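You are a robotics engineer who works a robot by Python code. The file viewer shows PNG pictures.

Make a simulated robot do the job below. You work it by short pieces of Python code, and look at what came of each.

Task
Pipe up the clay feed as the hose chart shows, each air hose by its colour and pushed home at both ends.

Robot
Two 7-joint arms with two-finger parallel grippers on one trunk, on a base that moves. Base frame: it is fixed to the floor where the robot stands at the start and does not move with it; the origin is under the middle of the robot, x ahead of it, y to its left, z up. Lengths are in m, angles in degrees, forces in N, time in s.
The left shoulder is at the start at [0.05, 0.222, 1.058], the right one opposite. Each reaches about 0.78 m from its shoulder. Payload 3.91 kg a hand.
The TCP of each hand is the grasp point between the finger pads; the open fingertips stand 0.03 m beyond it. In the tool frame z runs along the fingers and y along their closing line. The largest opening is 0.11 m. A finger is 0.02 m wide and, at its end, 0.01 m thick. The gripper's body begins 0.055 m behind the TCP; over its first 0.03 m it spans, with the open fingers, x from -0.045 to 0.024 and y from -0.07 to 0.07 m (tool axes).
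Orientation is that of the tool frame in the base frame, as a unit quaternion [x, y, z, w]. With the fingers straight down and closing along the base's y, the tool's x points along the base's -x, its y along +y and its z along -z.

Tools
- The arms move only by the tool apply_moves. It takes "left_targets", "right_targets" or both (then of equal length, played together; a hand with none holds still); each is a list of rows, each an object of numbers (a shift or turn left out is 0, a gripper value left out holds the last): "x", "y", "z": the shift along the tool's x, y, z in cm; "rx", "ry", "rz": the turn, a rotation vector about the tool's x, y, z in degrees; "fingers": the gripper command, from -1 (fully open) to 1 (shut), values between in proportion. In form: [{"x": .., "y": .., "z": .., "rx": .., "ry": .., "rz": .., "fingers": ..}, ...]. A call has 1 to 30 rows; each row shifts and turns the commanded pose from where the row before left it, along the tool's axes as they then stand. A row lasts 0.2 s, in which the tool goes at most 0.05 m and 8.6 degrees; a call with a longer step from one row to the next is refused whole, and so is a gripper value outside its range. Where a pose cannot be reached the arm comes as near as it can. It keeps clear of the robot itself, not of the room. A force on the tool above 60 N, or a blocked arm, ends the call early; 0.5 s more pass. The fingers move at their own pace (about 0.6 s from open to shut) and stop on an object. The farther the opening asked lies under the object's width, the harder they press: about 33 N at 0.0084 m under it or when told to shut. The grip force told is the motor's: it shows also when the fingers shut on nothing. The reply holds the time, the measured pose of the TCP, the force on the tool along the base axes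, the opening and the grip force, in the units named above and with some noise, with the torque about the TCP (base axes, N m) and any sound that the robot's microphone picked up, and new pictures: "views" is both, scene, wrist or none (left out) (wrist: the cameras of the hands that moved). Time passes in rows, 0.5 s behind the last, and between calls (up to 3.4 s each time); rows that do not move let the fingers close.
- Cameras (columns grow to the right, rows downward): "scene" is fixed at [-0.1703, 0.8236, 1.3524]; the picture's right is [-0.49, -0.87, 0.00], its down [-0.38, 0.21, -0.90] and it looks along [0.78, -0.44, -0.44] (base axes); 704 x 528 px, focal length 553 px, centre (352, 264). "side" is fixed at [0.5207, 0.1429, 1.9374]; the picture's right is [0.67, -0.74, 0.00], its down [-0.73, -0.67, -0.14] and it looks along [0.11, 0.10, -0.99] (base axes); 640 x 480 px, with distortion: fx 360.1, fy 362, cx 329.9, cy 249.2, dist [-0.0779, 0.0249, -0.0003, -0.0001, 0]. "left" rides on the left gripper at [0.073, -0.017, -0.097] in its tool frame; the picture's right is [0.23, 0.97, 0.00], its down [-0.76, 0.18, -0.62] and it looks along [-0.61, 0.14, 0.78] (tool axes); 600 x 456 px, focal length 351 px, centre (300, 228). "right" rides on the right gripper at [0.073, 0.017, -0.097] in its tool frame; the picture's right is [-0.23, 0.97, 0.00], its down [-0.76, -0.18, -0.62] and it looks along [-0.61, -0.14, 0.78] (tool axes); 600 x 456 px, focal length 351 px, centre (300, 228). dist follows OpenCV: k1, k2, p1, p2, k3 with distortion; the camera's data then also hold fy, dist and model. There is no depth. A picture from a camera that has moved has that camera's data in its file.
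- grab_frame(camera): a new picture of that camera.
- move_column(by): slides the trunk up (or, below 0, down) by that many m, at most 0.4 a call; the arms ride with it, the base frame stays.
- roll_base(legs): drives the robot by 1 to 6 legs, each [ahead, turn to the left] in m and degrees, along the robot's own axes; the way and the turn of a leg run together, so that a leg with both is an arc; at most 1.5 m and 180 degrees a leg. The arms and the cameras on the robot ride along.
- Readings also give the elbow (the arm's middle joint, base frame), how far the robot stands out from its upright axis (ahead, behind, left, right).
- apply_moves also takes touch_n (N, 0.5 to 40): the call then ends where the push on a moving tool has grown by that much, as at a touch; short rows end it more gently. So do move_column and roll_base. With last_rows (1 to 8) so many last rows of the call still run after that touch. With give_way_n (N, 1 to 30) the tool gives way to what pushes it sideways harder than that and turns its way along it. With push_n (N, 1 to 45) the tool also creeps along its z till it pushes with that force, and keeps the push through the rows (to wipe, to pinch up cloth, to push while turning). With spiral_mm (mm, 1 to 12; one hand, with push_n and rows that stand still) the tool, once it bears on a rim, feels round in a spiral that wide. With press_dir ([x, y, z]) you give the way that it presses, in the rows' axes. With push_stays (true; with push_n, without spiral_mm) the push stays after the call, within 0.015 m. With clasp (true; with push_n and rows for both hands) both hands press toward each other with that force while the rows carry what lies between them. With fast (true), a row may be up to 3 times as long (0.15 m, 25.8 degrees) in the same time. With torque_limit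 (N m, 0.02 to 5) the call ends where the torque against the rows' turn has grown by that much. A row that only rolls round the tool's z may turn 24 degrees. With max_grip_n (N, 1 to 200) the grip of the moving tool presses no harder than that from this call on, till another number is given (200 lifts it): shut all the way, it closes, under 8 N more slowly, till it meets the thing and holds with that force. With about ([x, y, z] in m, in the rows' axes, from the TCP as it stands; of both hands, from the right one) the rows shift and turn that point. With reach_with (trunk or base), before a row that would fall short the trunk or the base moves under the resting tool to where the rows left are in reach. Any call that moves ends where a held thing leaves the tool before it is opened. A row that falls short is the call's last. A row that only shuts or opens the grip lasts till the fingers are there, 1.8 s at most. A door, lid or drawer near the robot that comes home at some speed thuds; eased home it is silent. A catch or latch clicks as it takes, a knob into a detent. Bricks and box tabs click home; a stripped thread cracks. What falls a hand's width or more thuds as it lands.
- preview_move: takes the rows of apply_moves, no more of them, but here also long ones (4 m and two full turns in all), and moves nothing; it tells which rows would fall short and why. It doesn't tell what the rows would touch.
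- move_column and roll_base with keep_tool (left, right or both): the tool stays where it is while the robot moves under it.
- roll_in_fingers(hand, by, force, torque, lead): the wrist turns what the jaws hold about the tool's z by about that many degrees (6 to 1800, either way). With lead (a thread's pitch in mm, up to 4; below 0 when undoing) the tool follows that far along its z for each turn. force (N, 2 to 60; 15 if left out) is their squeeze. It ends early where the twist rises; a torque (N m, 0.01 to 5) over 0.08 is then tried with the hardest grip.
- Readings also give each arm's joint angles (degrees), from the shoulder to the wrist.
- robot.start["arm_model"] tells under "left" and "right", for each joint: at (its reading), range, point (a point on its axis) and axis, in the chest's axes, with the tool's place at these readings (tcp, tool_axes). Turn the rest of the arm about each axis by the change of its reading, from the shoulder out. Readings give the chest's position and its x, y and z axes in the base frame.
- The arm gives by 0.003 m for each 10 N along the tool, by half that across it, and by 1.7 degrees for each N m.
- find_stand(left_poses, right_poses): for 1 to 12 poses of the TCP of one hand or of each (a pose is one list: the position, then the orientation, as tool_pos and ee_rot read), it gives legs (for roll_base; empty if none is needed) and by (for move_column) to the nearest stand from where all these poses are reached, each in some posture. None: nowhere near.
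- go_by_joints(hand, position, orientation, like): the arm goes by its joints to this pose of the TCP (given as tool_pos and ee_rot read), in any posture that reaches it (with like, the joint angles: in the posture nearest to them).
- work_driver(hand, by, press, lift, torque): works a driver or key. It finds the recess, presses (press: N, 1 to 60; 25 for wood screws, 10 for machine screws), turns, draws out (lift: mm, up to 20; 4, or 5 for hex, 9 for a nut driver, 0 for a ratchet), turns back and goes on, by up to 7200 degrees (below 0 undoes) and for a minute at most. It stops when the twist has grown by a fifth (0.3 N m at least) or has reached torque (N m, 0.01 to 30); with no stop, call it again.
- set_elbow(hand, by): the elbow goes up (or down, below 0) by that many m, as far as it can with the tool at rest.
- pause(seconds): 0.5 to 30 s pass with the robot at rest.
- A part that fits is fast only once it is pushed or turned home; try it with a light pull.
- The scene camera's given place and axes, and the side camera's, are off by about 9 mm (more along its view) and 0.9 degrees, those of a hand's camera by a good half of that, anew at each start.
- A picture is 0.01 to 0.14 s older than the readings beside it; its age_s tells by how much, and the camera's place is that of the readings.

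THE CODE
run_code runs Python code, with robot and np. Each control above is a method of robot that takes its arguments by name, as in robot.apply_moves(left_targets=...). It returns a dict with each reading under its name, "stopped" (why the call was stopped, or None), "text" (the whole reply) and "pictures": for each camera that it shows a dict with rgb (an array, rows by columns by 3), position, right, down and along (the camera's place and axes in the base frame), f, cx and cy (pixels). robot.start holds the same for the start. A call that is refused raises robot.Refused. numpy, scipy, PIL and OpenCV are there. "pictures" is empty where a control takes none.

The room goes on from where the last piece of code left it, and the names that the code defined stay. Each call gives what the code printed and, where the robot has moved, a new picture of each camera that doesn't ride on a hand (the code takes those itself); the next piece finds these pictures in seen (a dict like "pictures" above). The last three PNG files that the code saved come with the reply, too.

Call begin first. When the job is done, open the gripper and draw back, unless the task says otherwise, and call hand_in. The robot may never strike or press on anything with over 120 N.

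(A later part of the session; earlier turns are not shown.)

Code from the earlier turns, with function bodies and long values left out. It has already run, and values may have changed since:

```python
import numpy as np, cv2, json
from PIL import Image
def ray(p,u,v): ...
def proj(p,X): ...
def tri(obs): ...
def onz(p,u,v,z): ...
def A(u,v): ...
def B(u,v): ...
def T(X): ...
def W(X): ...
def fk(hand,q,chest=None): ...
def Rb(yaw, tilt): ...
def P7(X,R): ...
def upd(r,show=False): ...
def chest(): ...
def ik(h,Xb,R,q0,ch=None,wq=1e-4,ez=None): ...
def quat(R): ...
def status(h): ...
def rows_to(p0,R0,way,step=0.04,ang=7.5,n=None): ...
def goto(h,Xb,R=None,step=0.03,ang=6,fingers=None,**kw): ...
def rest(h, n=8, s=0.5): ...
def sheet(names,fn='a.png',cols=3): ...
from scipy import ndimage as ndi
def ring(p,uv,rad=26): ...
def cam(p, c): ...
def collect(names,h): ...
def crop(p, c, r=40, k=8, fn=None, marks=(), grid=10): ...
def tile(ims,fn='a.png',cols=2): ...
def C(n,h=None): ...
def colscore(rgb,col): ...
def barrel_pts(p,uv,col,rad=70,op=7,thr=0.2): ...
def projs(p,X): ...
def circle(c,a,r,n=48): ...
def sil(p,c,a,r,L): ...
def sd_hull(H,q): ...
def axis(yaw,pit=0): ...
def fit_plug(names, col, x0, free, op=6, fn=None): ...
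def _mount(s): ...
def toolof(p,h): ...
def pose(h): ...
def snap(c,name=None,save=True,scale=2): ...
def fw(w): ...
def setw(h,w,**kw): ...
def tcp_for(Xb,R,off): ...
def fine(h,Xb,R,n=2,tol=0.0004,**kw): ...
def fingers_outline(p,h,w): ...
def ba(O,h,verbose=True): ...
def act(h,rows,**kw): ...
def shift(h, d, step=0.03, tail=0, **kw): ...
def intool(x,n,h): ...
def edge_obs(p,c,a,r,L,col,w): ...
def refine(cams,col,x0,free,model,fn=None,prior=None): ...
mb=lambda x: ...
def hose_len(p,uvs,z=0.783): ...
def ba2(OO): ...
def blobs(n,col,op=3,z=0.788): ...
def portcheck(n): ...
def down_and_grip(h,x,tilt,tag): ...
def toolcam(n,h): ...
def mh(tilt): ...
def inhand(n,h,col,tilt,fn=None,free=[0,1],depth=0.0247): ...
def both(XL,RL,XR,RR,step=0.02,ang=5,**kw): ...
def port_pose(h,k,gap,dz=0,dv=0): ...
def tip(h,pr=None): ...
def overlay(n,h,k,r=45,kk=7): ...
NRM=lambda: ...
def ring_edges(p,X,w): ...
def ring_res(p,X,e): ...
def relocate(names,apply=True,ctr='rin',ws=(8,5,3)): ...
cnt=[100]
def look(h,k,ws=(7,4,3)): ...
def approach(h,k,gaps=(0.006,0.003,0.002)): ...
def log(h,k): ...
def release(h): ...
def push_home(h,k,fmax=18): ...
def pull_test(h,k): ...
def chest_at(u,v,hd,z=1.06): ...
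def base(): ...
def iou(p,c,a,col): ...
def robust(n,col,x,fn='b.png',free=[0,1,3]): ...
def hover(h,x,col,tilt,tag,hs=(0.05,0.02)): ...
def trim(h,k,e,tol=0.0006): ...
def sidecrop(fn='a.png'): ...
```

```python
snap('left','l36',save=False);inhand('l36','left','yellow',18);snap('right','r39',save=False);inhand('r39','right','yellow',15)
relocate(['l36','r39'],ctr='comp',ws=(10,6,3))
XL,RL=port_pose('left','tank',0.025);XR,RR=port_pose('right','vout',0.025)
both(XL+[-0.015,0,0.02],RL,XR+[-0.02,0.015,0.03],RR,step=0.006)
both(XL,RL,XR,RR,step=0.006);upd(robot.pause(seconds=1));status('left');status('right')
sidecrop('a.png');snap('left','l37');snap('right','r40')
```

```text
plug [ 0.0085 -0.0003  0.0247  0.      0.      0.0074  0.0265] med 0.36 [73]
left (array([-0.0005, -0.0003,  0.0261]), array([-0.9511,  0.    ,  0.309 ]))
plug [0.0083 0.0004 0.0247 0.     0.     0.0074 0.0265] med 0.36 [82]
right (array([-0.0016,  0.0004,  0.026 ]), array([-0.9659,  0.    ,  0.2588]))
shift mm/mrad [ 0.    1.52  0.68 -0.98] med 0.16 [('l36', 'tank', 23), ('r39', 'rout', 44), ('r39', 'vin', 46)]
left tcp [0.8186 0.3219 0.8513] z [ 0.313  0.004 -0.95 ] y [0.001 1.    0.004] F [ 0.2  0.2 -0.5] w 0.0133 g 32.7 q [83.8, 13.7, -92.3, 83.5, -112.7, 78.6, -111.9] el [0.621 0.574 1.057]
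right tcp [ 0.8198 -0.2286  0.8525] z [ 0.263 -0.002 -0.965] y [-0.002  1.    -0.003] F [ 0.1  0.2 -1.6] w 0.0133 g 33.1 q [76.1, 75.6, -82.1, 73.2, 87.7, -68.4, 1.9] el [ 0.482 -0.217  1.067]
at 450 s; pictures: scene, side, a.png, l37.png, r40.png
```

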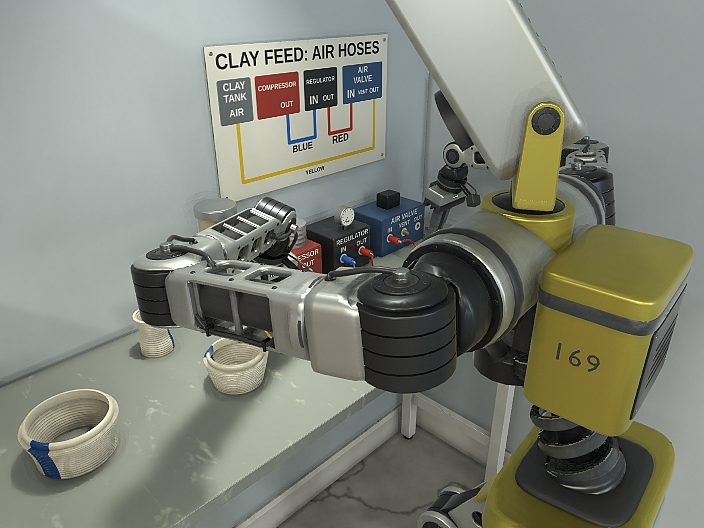

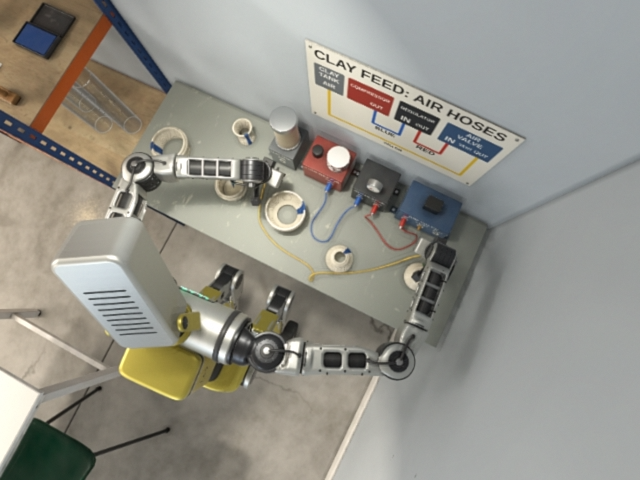

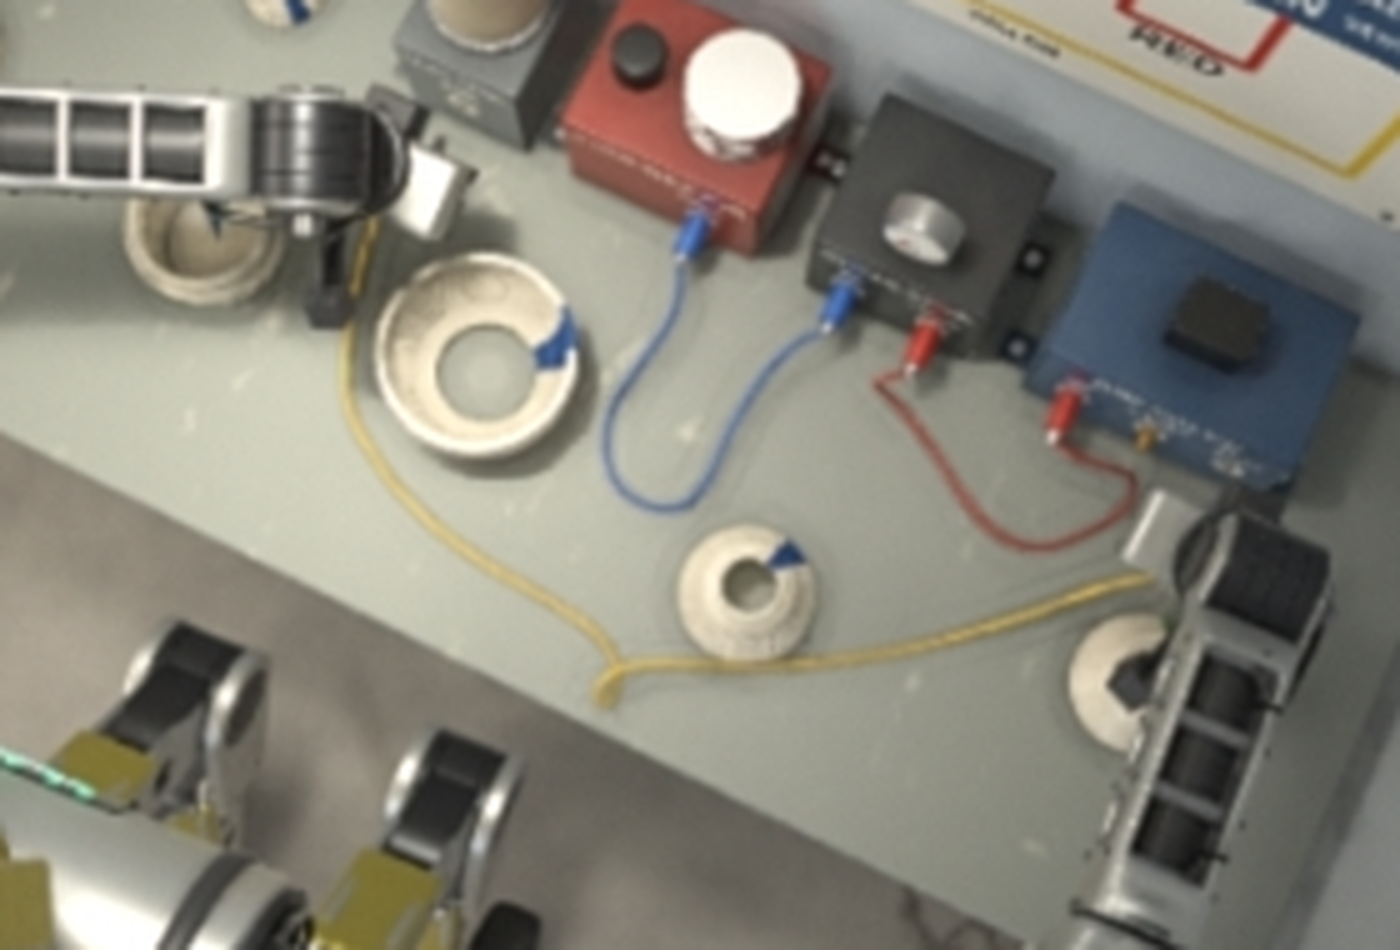

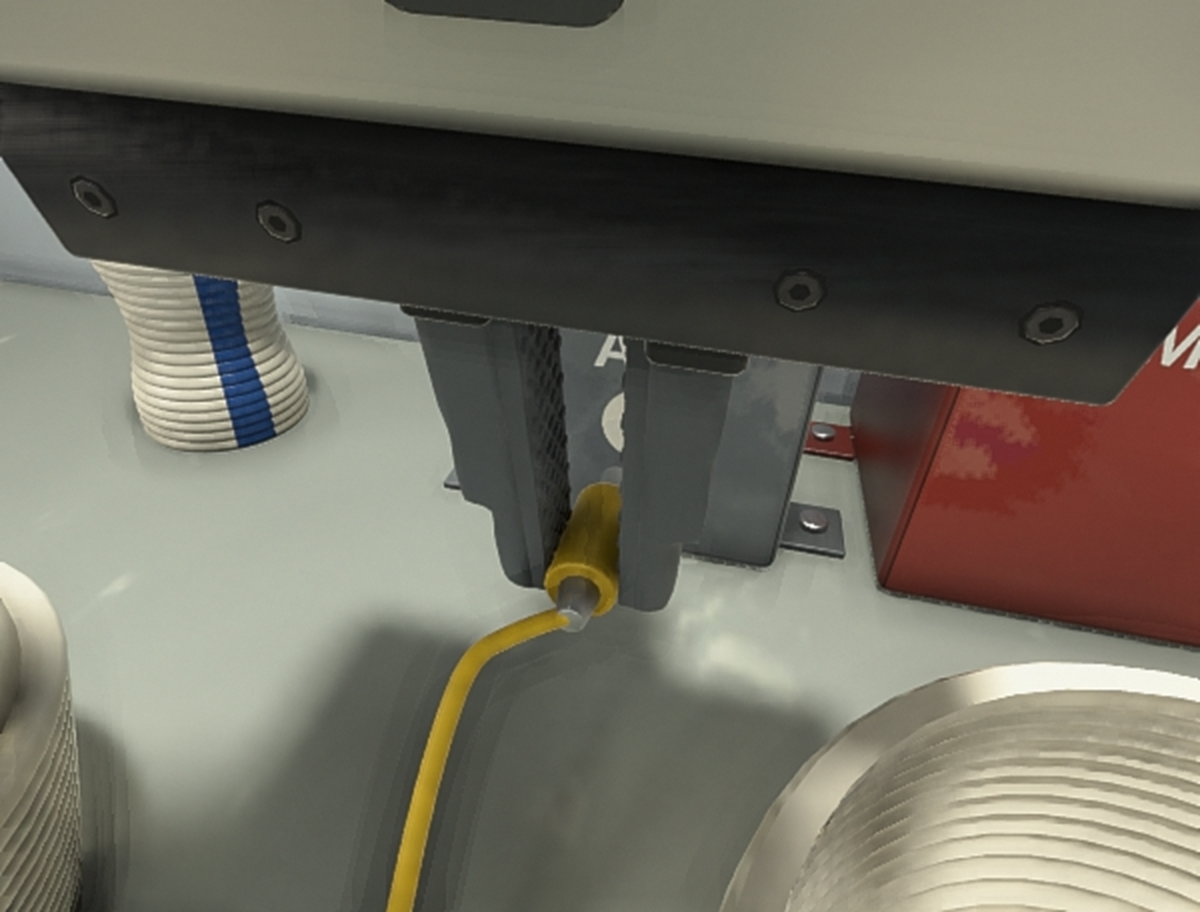

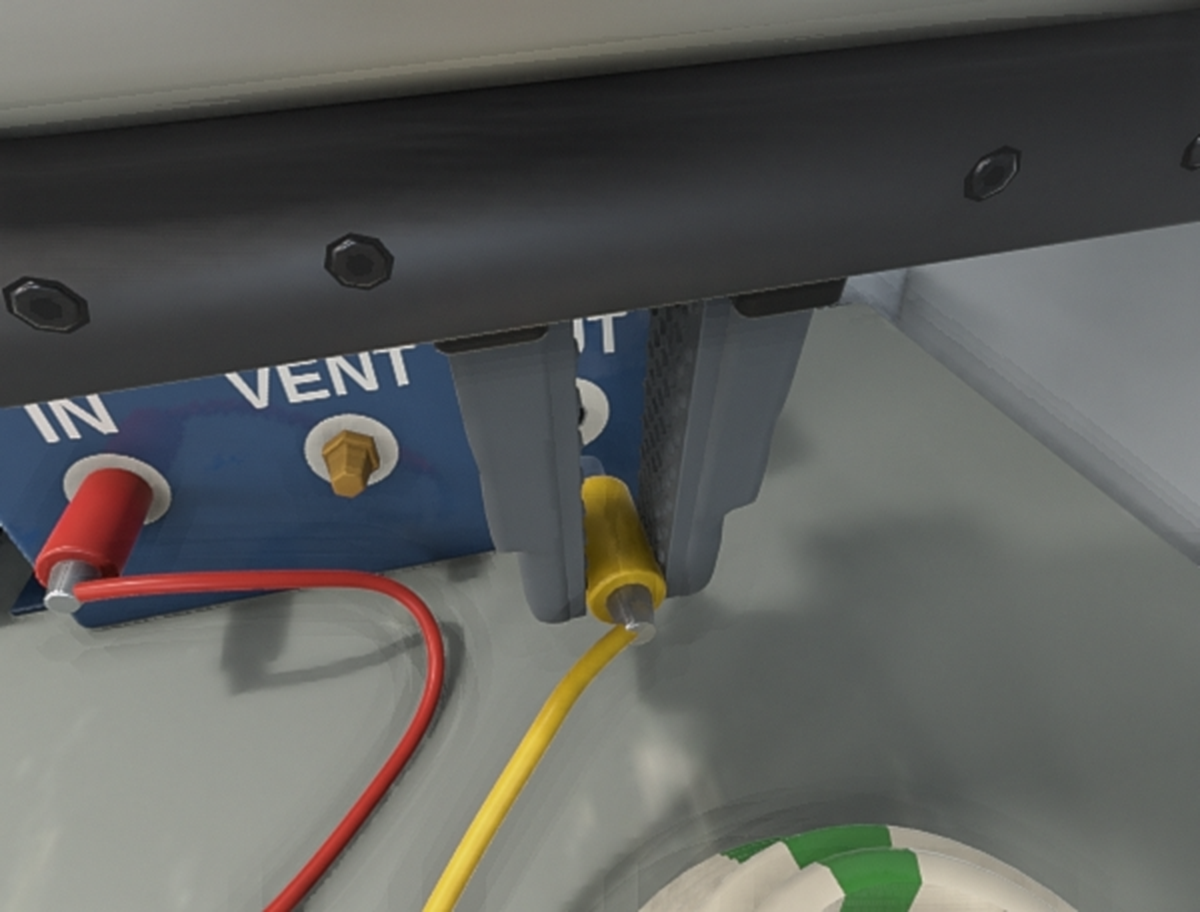

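```python
X,R=port_pose('right','vout',0.014);goto('right',X,R,step=0.006)
n,e=approach('right','vout',gaps=(0.007,0.003));e=trim('right','vout',e);n='r%d'%cnt[0]
Image.fromarray(overlay(n,'right','vout')).save('a.png')
```

```text
shift mm/mrad [-0.34 -1.55  0.13 -0.42] med 0.12 [('r124', 'vin', 41), ('r124', 'vout', 23)]
r124 port-tip mm [12.52 -0.88  0.08] axis [ 1.     0.001 -0.002]
shift mm/mrad [-0.23  1.37  0.12  1.13] med 0.1 [('r125', 'vin', 42), ('r125', 'vout', 24)]
r125 port-tip mm [ 6.54 -0.74 -0.55] axis [ 1.     0.001 -0.002]
shift mm/mrad [ 1.23 -1.44 -0.33 -2.77] med 0.14 [('r126', 'vin', 41), ('r126', 'vout', 19)]
r126 port-tip mm [3.36 0.26 1.16] axis [ 1.     0.001 -0.002]
shift mm/mrad [-0.87  1.14 -0.04  0.7 ] med 0.13 [('r127', 'vin', 41), ('r127', 'vout', 18)]
r127 port-tip mm [3.4  0.22 0.14] axis [ 1.     0.001 -0.001]
at 453 s; pictures: scene, side, a.png
```

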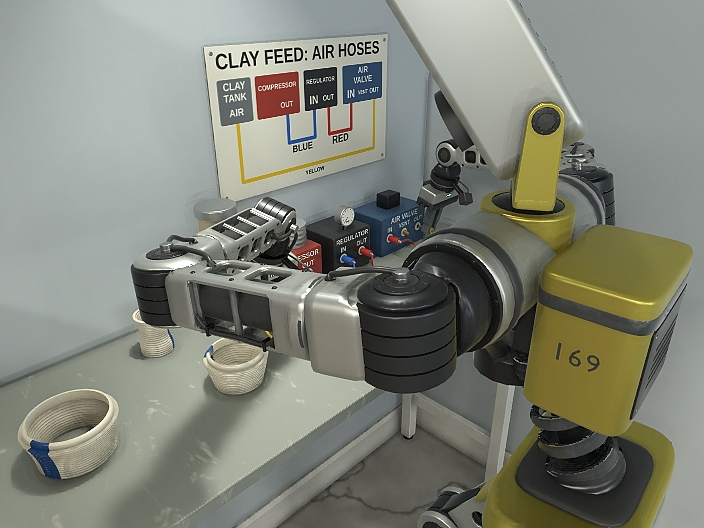

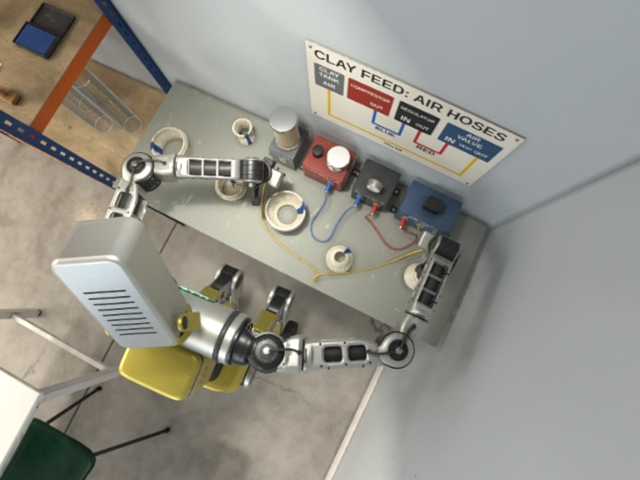

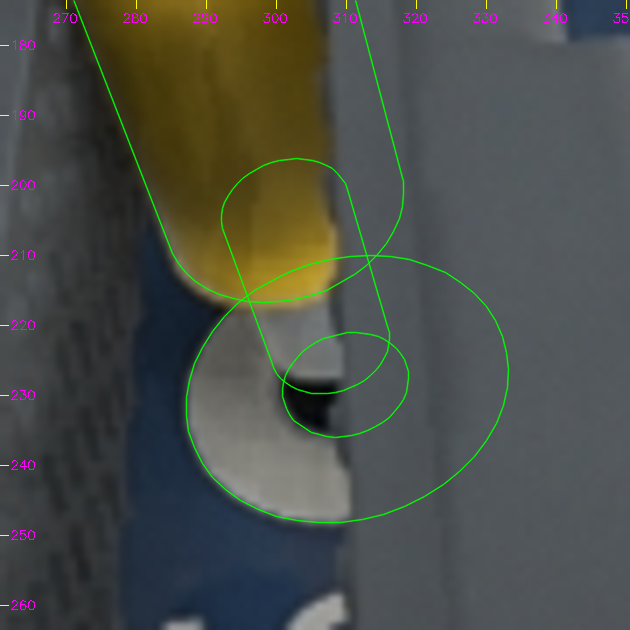

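```python
ok,n,e=push_home('right','vout')
if ok:
    n2,e=pull_test('right','vout');tile([overlay(n,'right','vout'),overlay(n2,'right','vout')],'a.png')
sidecrop('b.png')
```

```text
depth mm [-1.19 -0.91  0.05] F [0.2 1.2 0.4] Tq [-0.03  0.01 -0.03] w 0.0133
   depth mm [ 2.06 -1.27  0.91] F [-0.2 -0.1  0.2] Tq [ 0.02  0.02 -0.01] w 0.0133
   depth mm [ 4.24 -1.78 -0.43] F [-1.3  0.6 -1.1] Tq [0.03 0.1  0.03] w 0.0133
   depth mm [ 4.76 -0.35 -1.28] F [-2.2 -0.1  0.1] Tq [0.03 0.06 0.  ] w 0.0133
   depth mm [ 7.12 -0.74 -0.42] F [-3.4  1.3  0.1] Tq [0.04 0.08 0.03] w 0.0133
   depth mm [ 9.62 -0.18 -0.52] F [-6.1  1.1  0.7] Tq [ 0.03  0.14 -0.01] w 0.0133
   depth mm [10.13 -0.74  0.22] F [-10.1   2.6   0.9] Tq [0.05 0.19 0.08] w 0.0133
   depth mm [13.6  -0.42  0.16] F [-9.4  3.2 -0.9] Tq [0.06 0.24 0.11] w 0.0133
>> ['heard: snap']
   depth mm [15.75 -0.04 -1.07] F [-9.8  2.4 -0.9] Tq [0.03 0.25 0.04] w 0.0133
   depth mm [15.08 -0.82 -0.17] F [-13.8   2.6   0.4] Tq [0.09 0.26 0.06] w 0.0133
   depth mm [13.91  0.82 -0.62] F [-21.2   4.4  -0.1] Tq [0.15 0.31 0.11] w 0.0133
shift mm/mrad [-1.01  0.27 -0.22  0.18] med 0.08 [('r128', 'vin', 26)]
r128 port-tip mm [-14.92  -0.56   0.4 ] axis [ 1.     0.002 -0.025]
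snap heard True
   depth mm [14.71 -1.5  -0.14] F [ 3.5 -0.1  0.2] Tq [-0.01 -0.03 -0.02] w 0.0133
shift mm/mrad [0. 0. 0. 0.] med 0.0 []
r129 port-tip mm [-14.71   1.5    0.14] axis [1.    0.001 0.002]
at 474 s; pictures: scene, side, a.png, b.png
```

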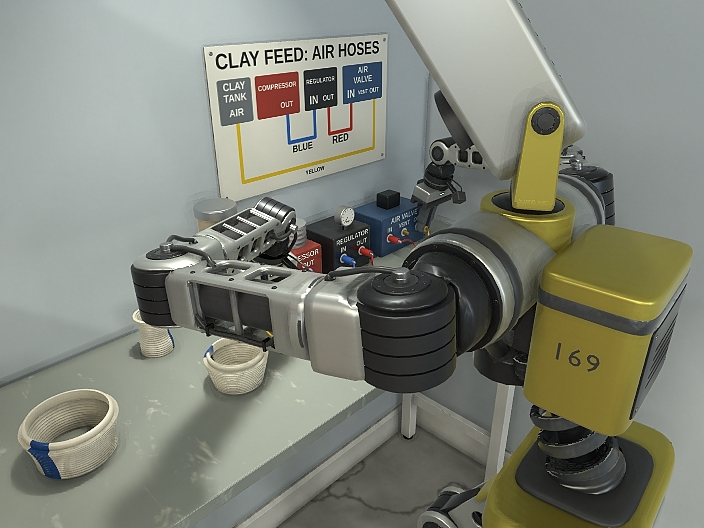

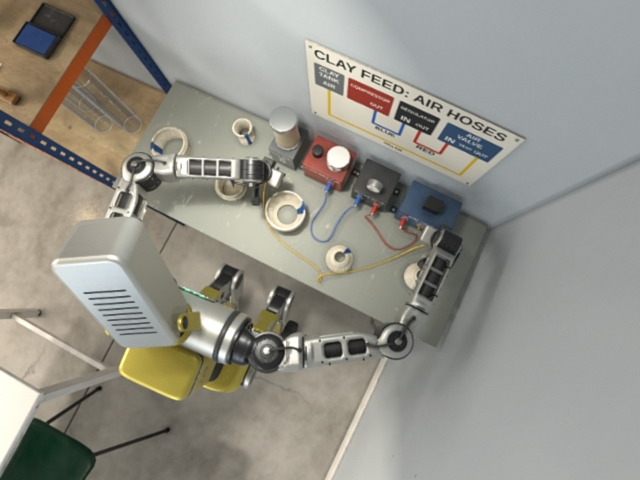

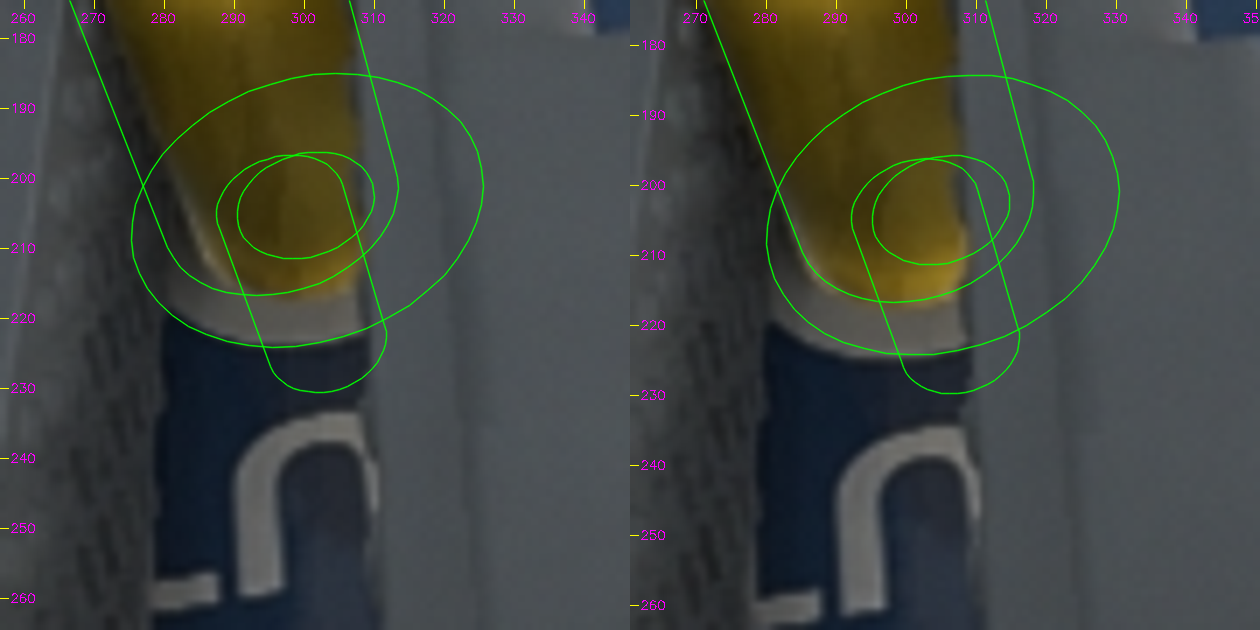

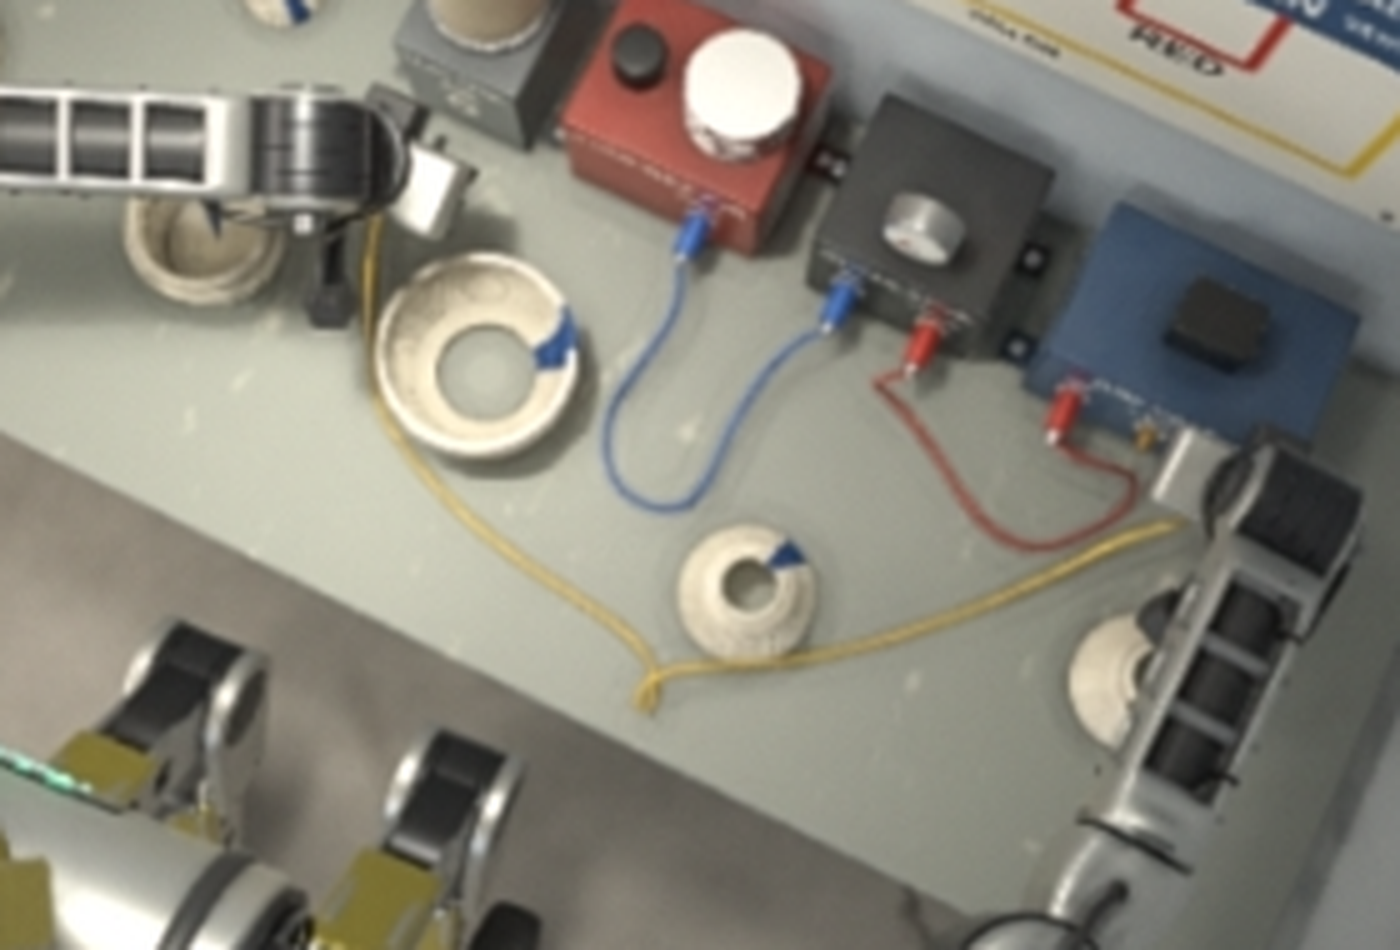

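```python
release('right');snap('right','r41')
goto('right',[0.78,-0.12,1.0],Rb(20,15));goto('right',[0.72,0.03,1.0],Rb(50,22));status('right')
snap('right','r42',save=False);relocate(['r42'],ctr='tank',ws=(10,6,3))
X,R=port_pose('left','tank',0.014);goto('left',X,R,step=0.005)
n,e=approach('left','tank',gaps=(0.007,0.003));e=trim('left','tank',e);n='l%d'%cnt[0]
snap('right','r43',save=False)
tile([overlay(n,'left','tank'),overlay('r43','left','tank')],'a.png');sidecrop('b.png');status('left')
```

```text
F before opening [ 1.8  1.8 -0.7]
right tcp [ 0.8474 -0.2308  0.8957] z [ 0.261  0.002 -0.965] y [-0.     1.     0.002] F [0.2 0.6 0.1] w 0.0285 g 0.0 q [80.7, 70.0, -78.0, 64.6, 86.3, -76.4, -1.5] el [ 0.507 -0.202  1.071]
right tcp [0.7197 0.0314 0.9978] z [ 0.239  0.288 -0.927] y [-0.767  0.642  0.002] F [-0.6 -0.   0.9] w 0.0285 g 0.1 q [87.2, 76.3, -67.6, 120.0, 99.9, -85.2, -0.6] el [ 0.477 -0.219  1.083]
shift mm/mrad [ 0.67  0.12 -0.29  4.38] med 0.14 [('r42', 'comp', 53), ('r42', 'rin', 50), ('r42', 'rout', 52)]
shift mm/mrad [ 0.56 -0.02  0.41  0.  ] med 0.05 [('l130', 'tank', 25)]
l130 port-tip mm [14.61 -0.81  0.56] axis [ 1.     0.009 -0.001]
shift mm/mrad [-0.36 -1.64 -0.91  0.  ] med 0.08 [('l131', 'tank', 24)]
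l131 port-tip mm [ 5.28 -0.92  0.32] axis [ 1.     0.007 -0.002]
shift mm/mrad [0. 0. 0. 0.] med 0.0 []
l132 port-tip mm [ 1.88 -0.56 -1.37] axis [ 1.     0.009 -0.003]
shift mm/mrad [0. 0. 0. 0.] med 0.0 []
l133 port-tip mm [ 2.43 -0.07  0.68] axis [ 1.     0.009 -0.001]
shift mm/mrad [0. 0. 0. 0.] med 0.0 []
l134 port-tip mm [ 1.96 -0.36 -0.13] axis [ 1.     0.009 -0.002]
left tcp [0.8426 0.32   0.849 ] z [ 0.307  0.001 -0.952] y [-0.009  1.    -0.001] F [-0.1 -0.4  0.1] w 0.0132 g 32.9 q [84.2, 11.1, -91.7, 76.2, -110.9, 77.7, -116.1] el [0.628 0.563 1.054]
at 484 s; pictures: scene, side, r41.png, a.png, b.png
```

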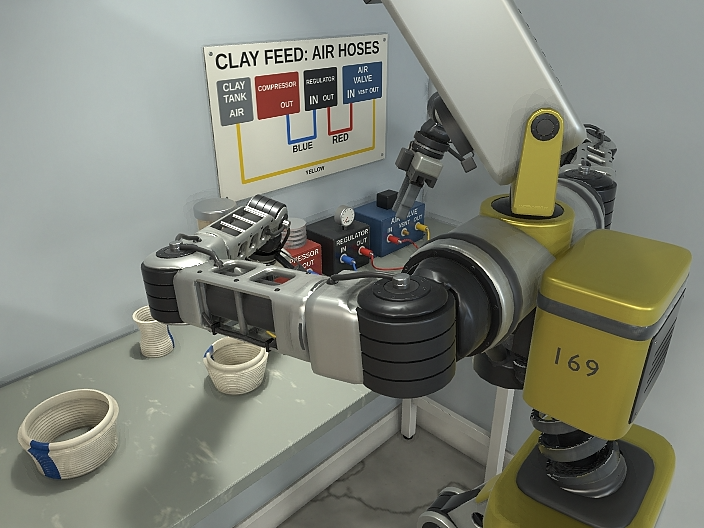

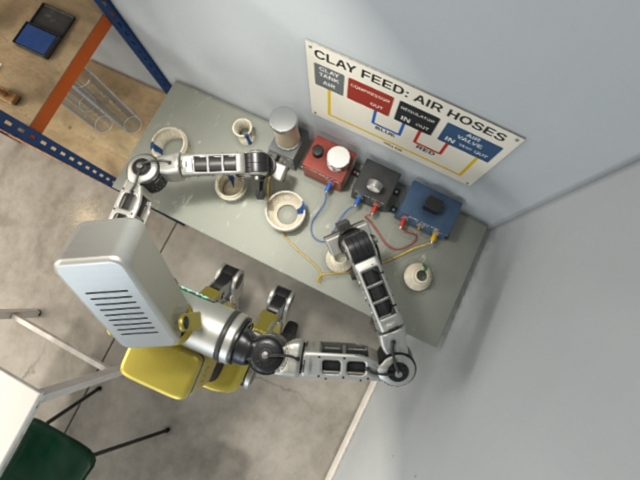

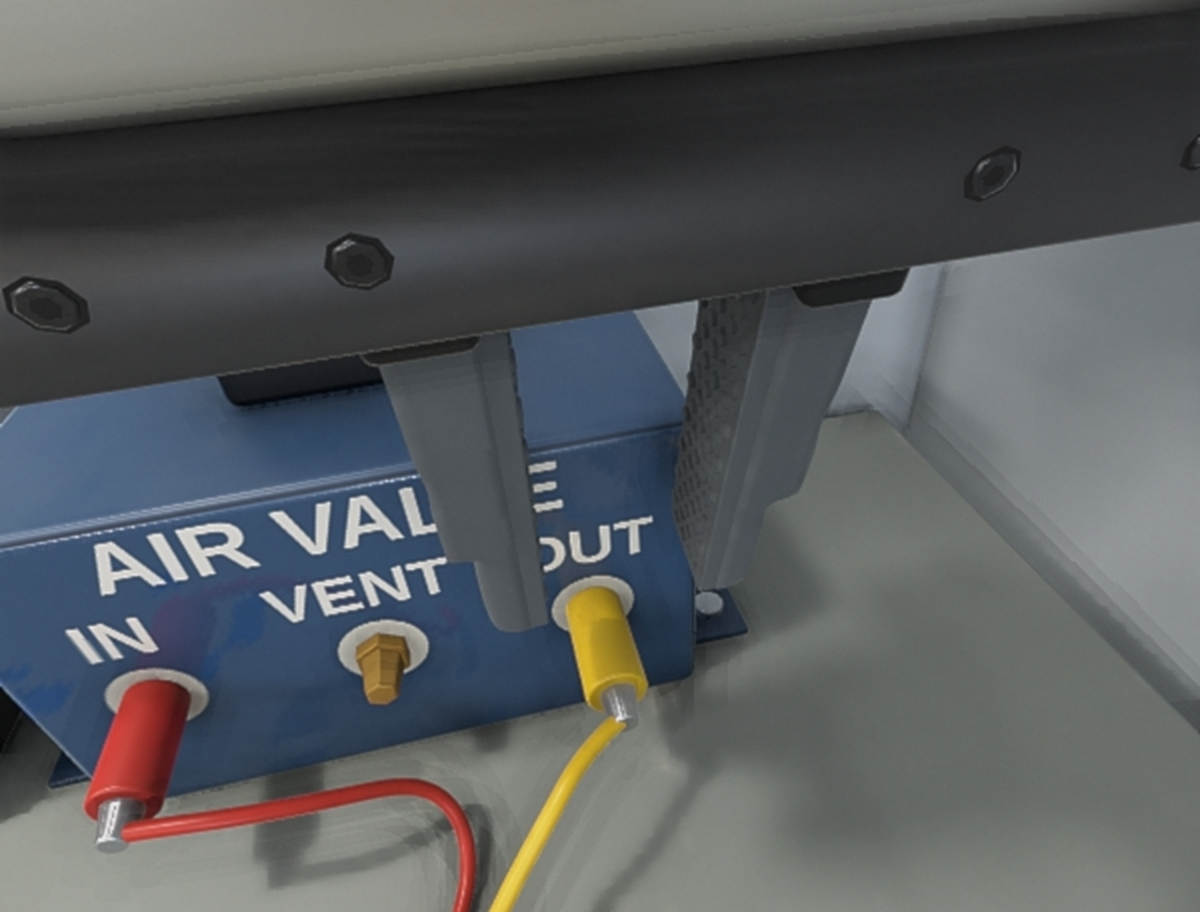

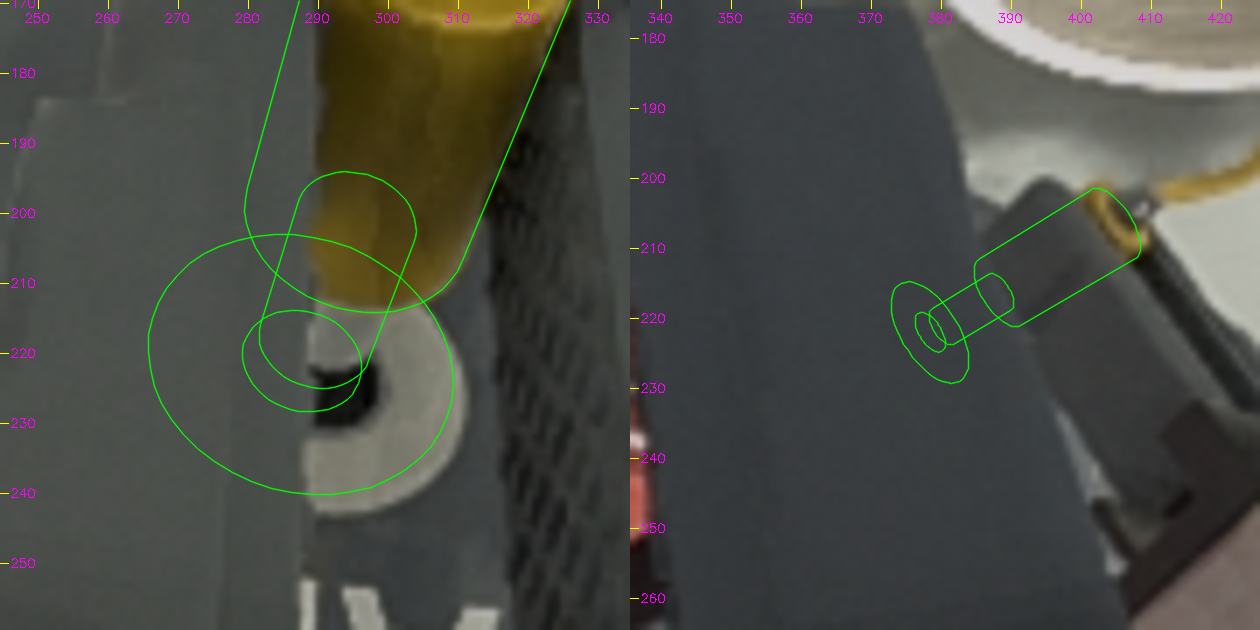

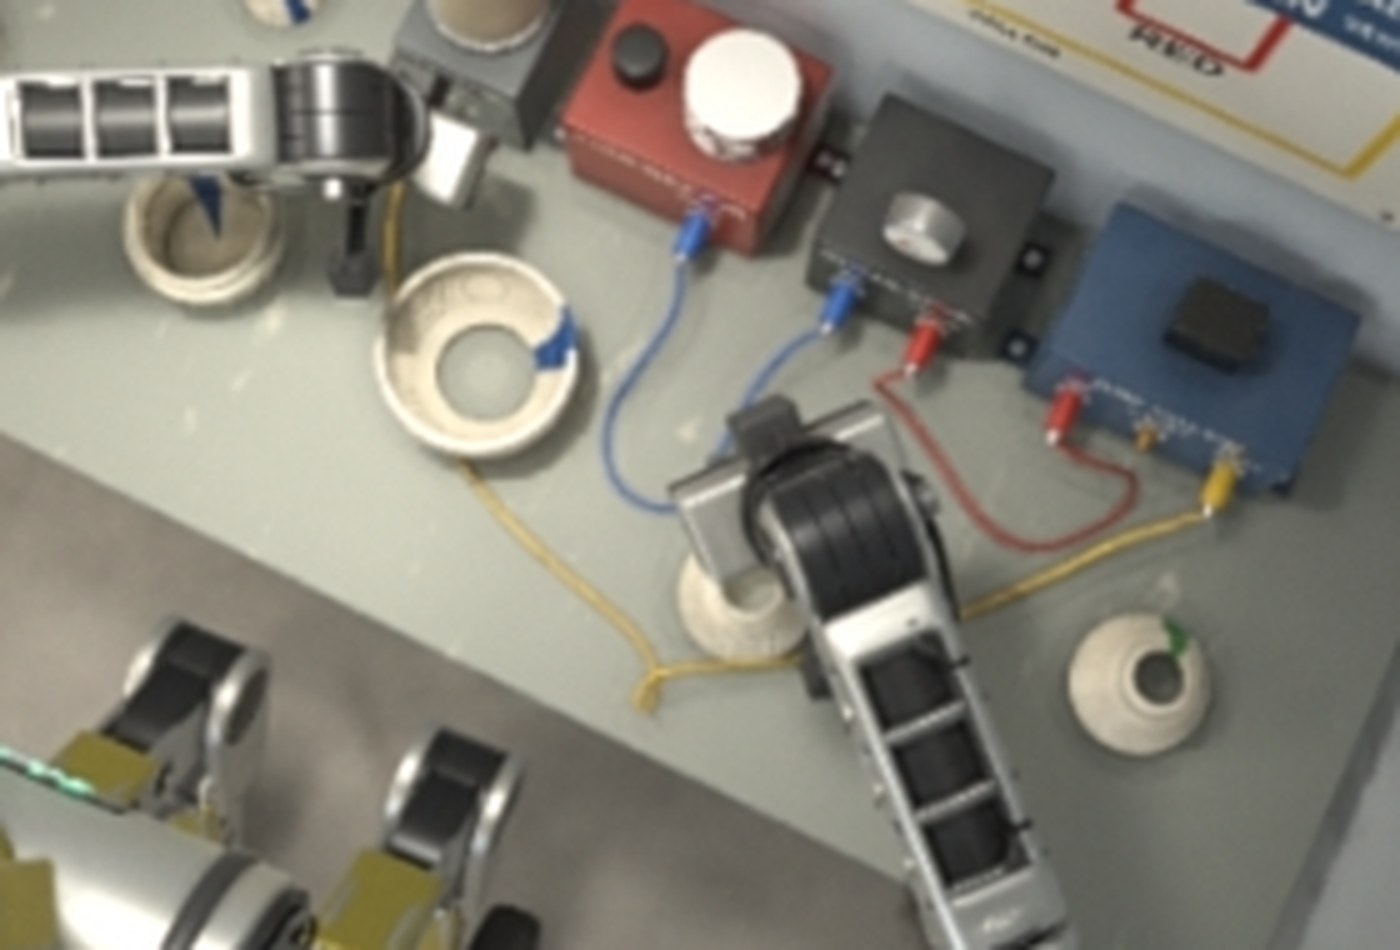

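```python
def ring_edges(p,X,w):
    g=p['rgb'].astype(float)[...,:2].min(2);c=proj(p,X);out=[]
    if not(5<c[0]<595 and 5<c[1]<451) or (X-p['position'])@p['along']<0.03:return np.zeros((0,2))
    mid=projs(p,circle(X,NRM(),0.008,72));vals=ndi.map_coordinates(g,mid.T[::-1],order=1);top=np.percentile(vals,85)
    if top<90:return np.zeros((0,2))
    q=projs(p,circle(X,NRM(),0.011,72));tg=np.gradient(q,axis=0);N=np.c_[tg[:,1],-tg[:,0]];N/=np.linalg.norm(N,axis=1)[:,None];N*=np.sign(((q-c)*N).sum(1))[:,None]
    ks=np.arange(-w,w+.01,.25)
    for x,n in zip(q[:-1],N[:-1]):
        S=x+np.outer(ks,n)
        if S.min()<1 or S[:,0].max()>598 or S[:,1].max()>454:continue
        v=ndi.map_coordinates(g,S.T[::-1],order=1);lo=v[-3:].mean();hi=v.max()
        if hi<0.8*top or lo>0.7*hi:continue
        j=np.where(v>(hi+lo)/2)[0][-1]
        if j>=len(ks)-1:continue
        e=x+n*(ks[j]+.25*(v[j]-(hi+lo)/2)/(v[j]-v[j+1]))
        gr=np.array([ndi.map_coordinates(g,[[e[1]],[e[0]-.7]],order=1)[0]-ndi.map_coordinates(g,[[e[1]],[e[0]+.7]],order=1)[0],ndi.map_coordinates(g,[[e[1]-.7],[e[0]]],order=1)[0]-ndi.map_coordinates(g,[[e[1]+.7],[e[0]]],order=1)[0]])
        if gr@n>0.93*np.linalg.norm(gr):out.append(e)
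    return np.array(out).reshape(-1,2)
goto('right',[0.76,0.10,0.96],Rb(62,22));status('right')
n,e=look('left','tank');e=trim('left','tank',e);n='l%d'%cnt[0]
snap('right','r43',save=False)
tile([overlay(n,'left','tank'),overlay('r43','left','tank',30,10.5) if False else overlay('r43','left','tank')],'a.png')
```

```text
right tcp [0.7615 0.0995 0.9605] z [ 0.173  0.331 -0.927] y [-0.882  0.472  0.004] F [-0.2  0.5 -0.7] w 0.0285 g 0.0 q [83.3, 61.4, -71.8, 111.8, 94.7, -80.9, -7.3] el [ 0.548 -0.18   1.074]
shift mm/mrad [0.8  1.13 0.86 0.  ] med 0.06 [('l135', 'tank', 27)]
l135 port-tip mm [2.62 0.78 0.67] axis [ 1.     0.009 -0.002]
shift mm/mrad [ 0.05 -0.01 -0.08  0.  ] med 0.05 [('l136', 'tank', 27)]
l136 port-tip mm [2.47 0.74 0.72] axis [ 1.     0.009 -0.002]
shift mm/mrad [ 0.11 -1.22 -0.17  0.  ] med 0.05 [('l137', 'tank', 24)]
l137 port-tip mm [ 2.9  -0.52  0.36] axis [ 1.     0.007 -0.003]
shift mm/mrad [ 0.05 -0.02 -0.07  0.  ] med 0.04 [('l138', 'tank', 24)]
l138 port-tip mm [ 3.   -0.44  0.32] axis [ 1.     0.007 -0.003]
at 486 s; pictures: scene, side, a.png
```

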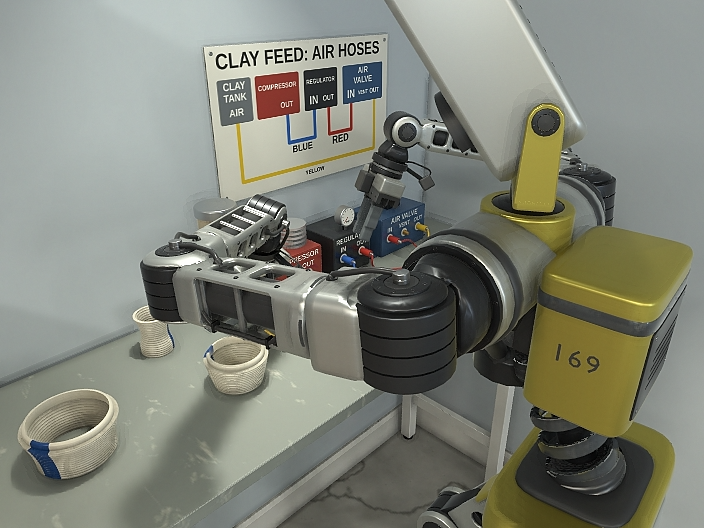

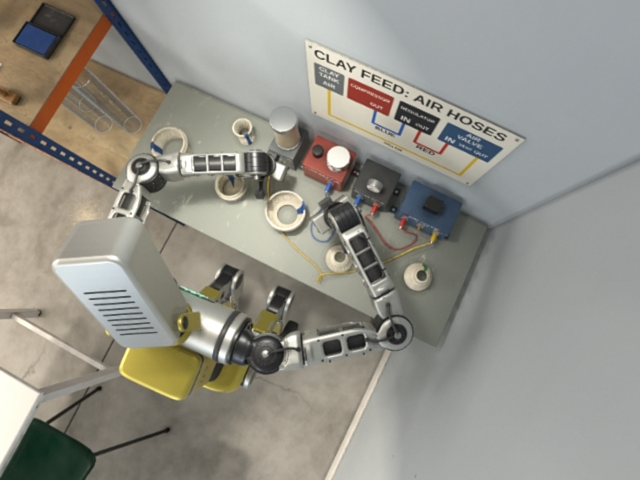

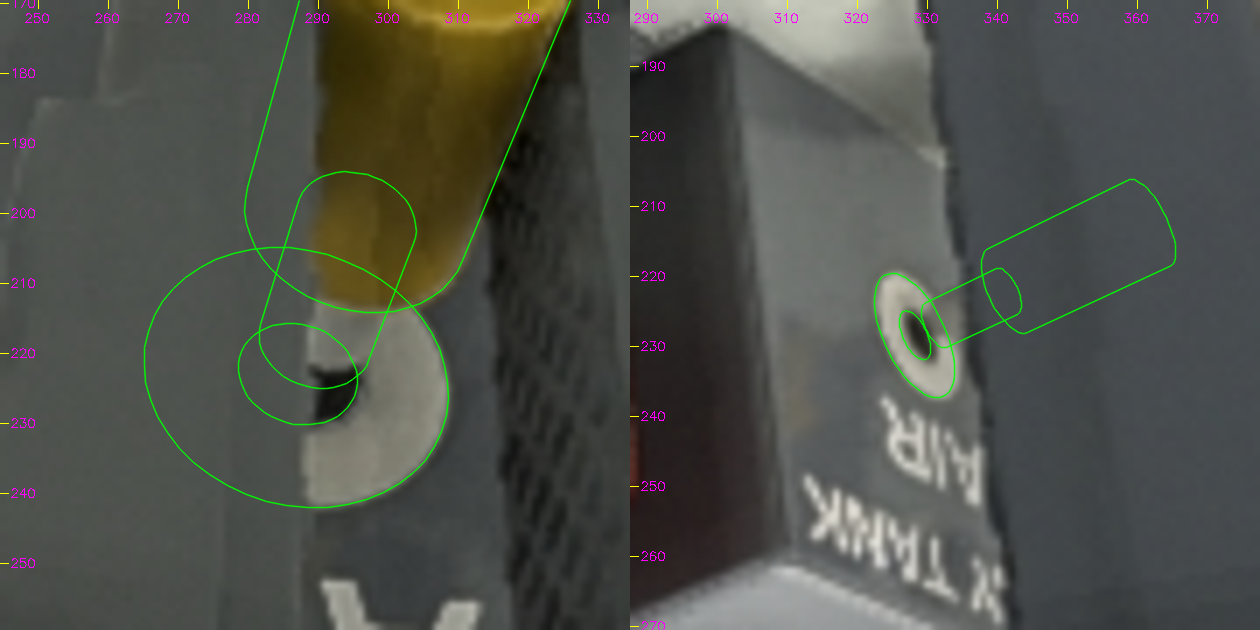

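```python
ok,n,e=push_home('left','tank')
if ok:
    n2,e=pull_test('left','tank');tile([overlay(n,'left','tank'),overlay(n2,'left','tank')],'a.png')
sidecrop('b.png')
```

```text
depth mm [-2.5   0.23 -0.58] F [ 0.1  0.1 -0.1] Tq [-0.    0.03 -0.01] w 0.0132
   depth mm [1.67 1.45 1.24] F [-1.7  0.2  1.3] Tq [ 0.   -0.03  0.02] w 0.0132
   depth mm [3.34 0.62 2.06] F [-2.3 -0.8 -0.9] Tq [0.03 0.06 0.01] w 0.0132
   depth mm [6.06 0.6  1.24] F [-3.5 -1.3  1.4] Tq [0.01 0.03 0.02] w 0.0132
   depth mm [8.31 1.15 0.93] F [-5.3 -0.1  1.7] Tq [-0.01  0.02  0.  ] w 0.0132
   depth mm [ 7.88 -0.1   0.94] F [-8.6  1.   2.4] Tq [-0.02  0.09  0.02] w 0.0132
   depth mm [9.25 1.16 2.18] F [-12.    0.2   2.6] Tq [0.03 0.23 0.01] w 0.0132
>> ['heard: snap']
   depth mm [11.48  0.58  2.22] F [-8.2  0.2  2.5] Tq [-0.02  0.17  0.  ] w 0.0132
   depth mm [11.63  1.21  1.83] F [-13.4   2.9   1.9] Tq [0.06 0.32 0.04] w 0.0132
   depth mm [12.17  1.53  2.4 ] F [-21.1   4.1   3.5] Tq [0.09 0.39 0.02] w 0.0132
shift mm/mrad [0. 0. 0. 0.] med 0.0 []
l139 port-tip mm [-12.17  -1.53  -2.4 ] axis [ 1.     0.005 -0.018]
snap heard True
   depth mm [13.12  0.21  1.16] F [ 4.  -2.3  1.1] Tq [-0.06 -0.14 -0.06] w 0.0132
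shift mm/mrad [0. 0. 0. 0.] med 0.0 []
l140 port-tip mm [-13.12  -0.21  -1.16] axis [1.    0.003 0.01 ]
at 506 s; pictures: scene, side, a.png, b.png
```

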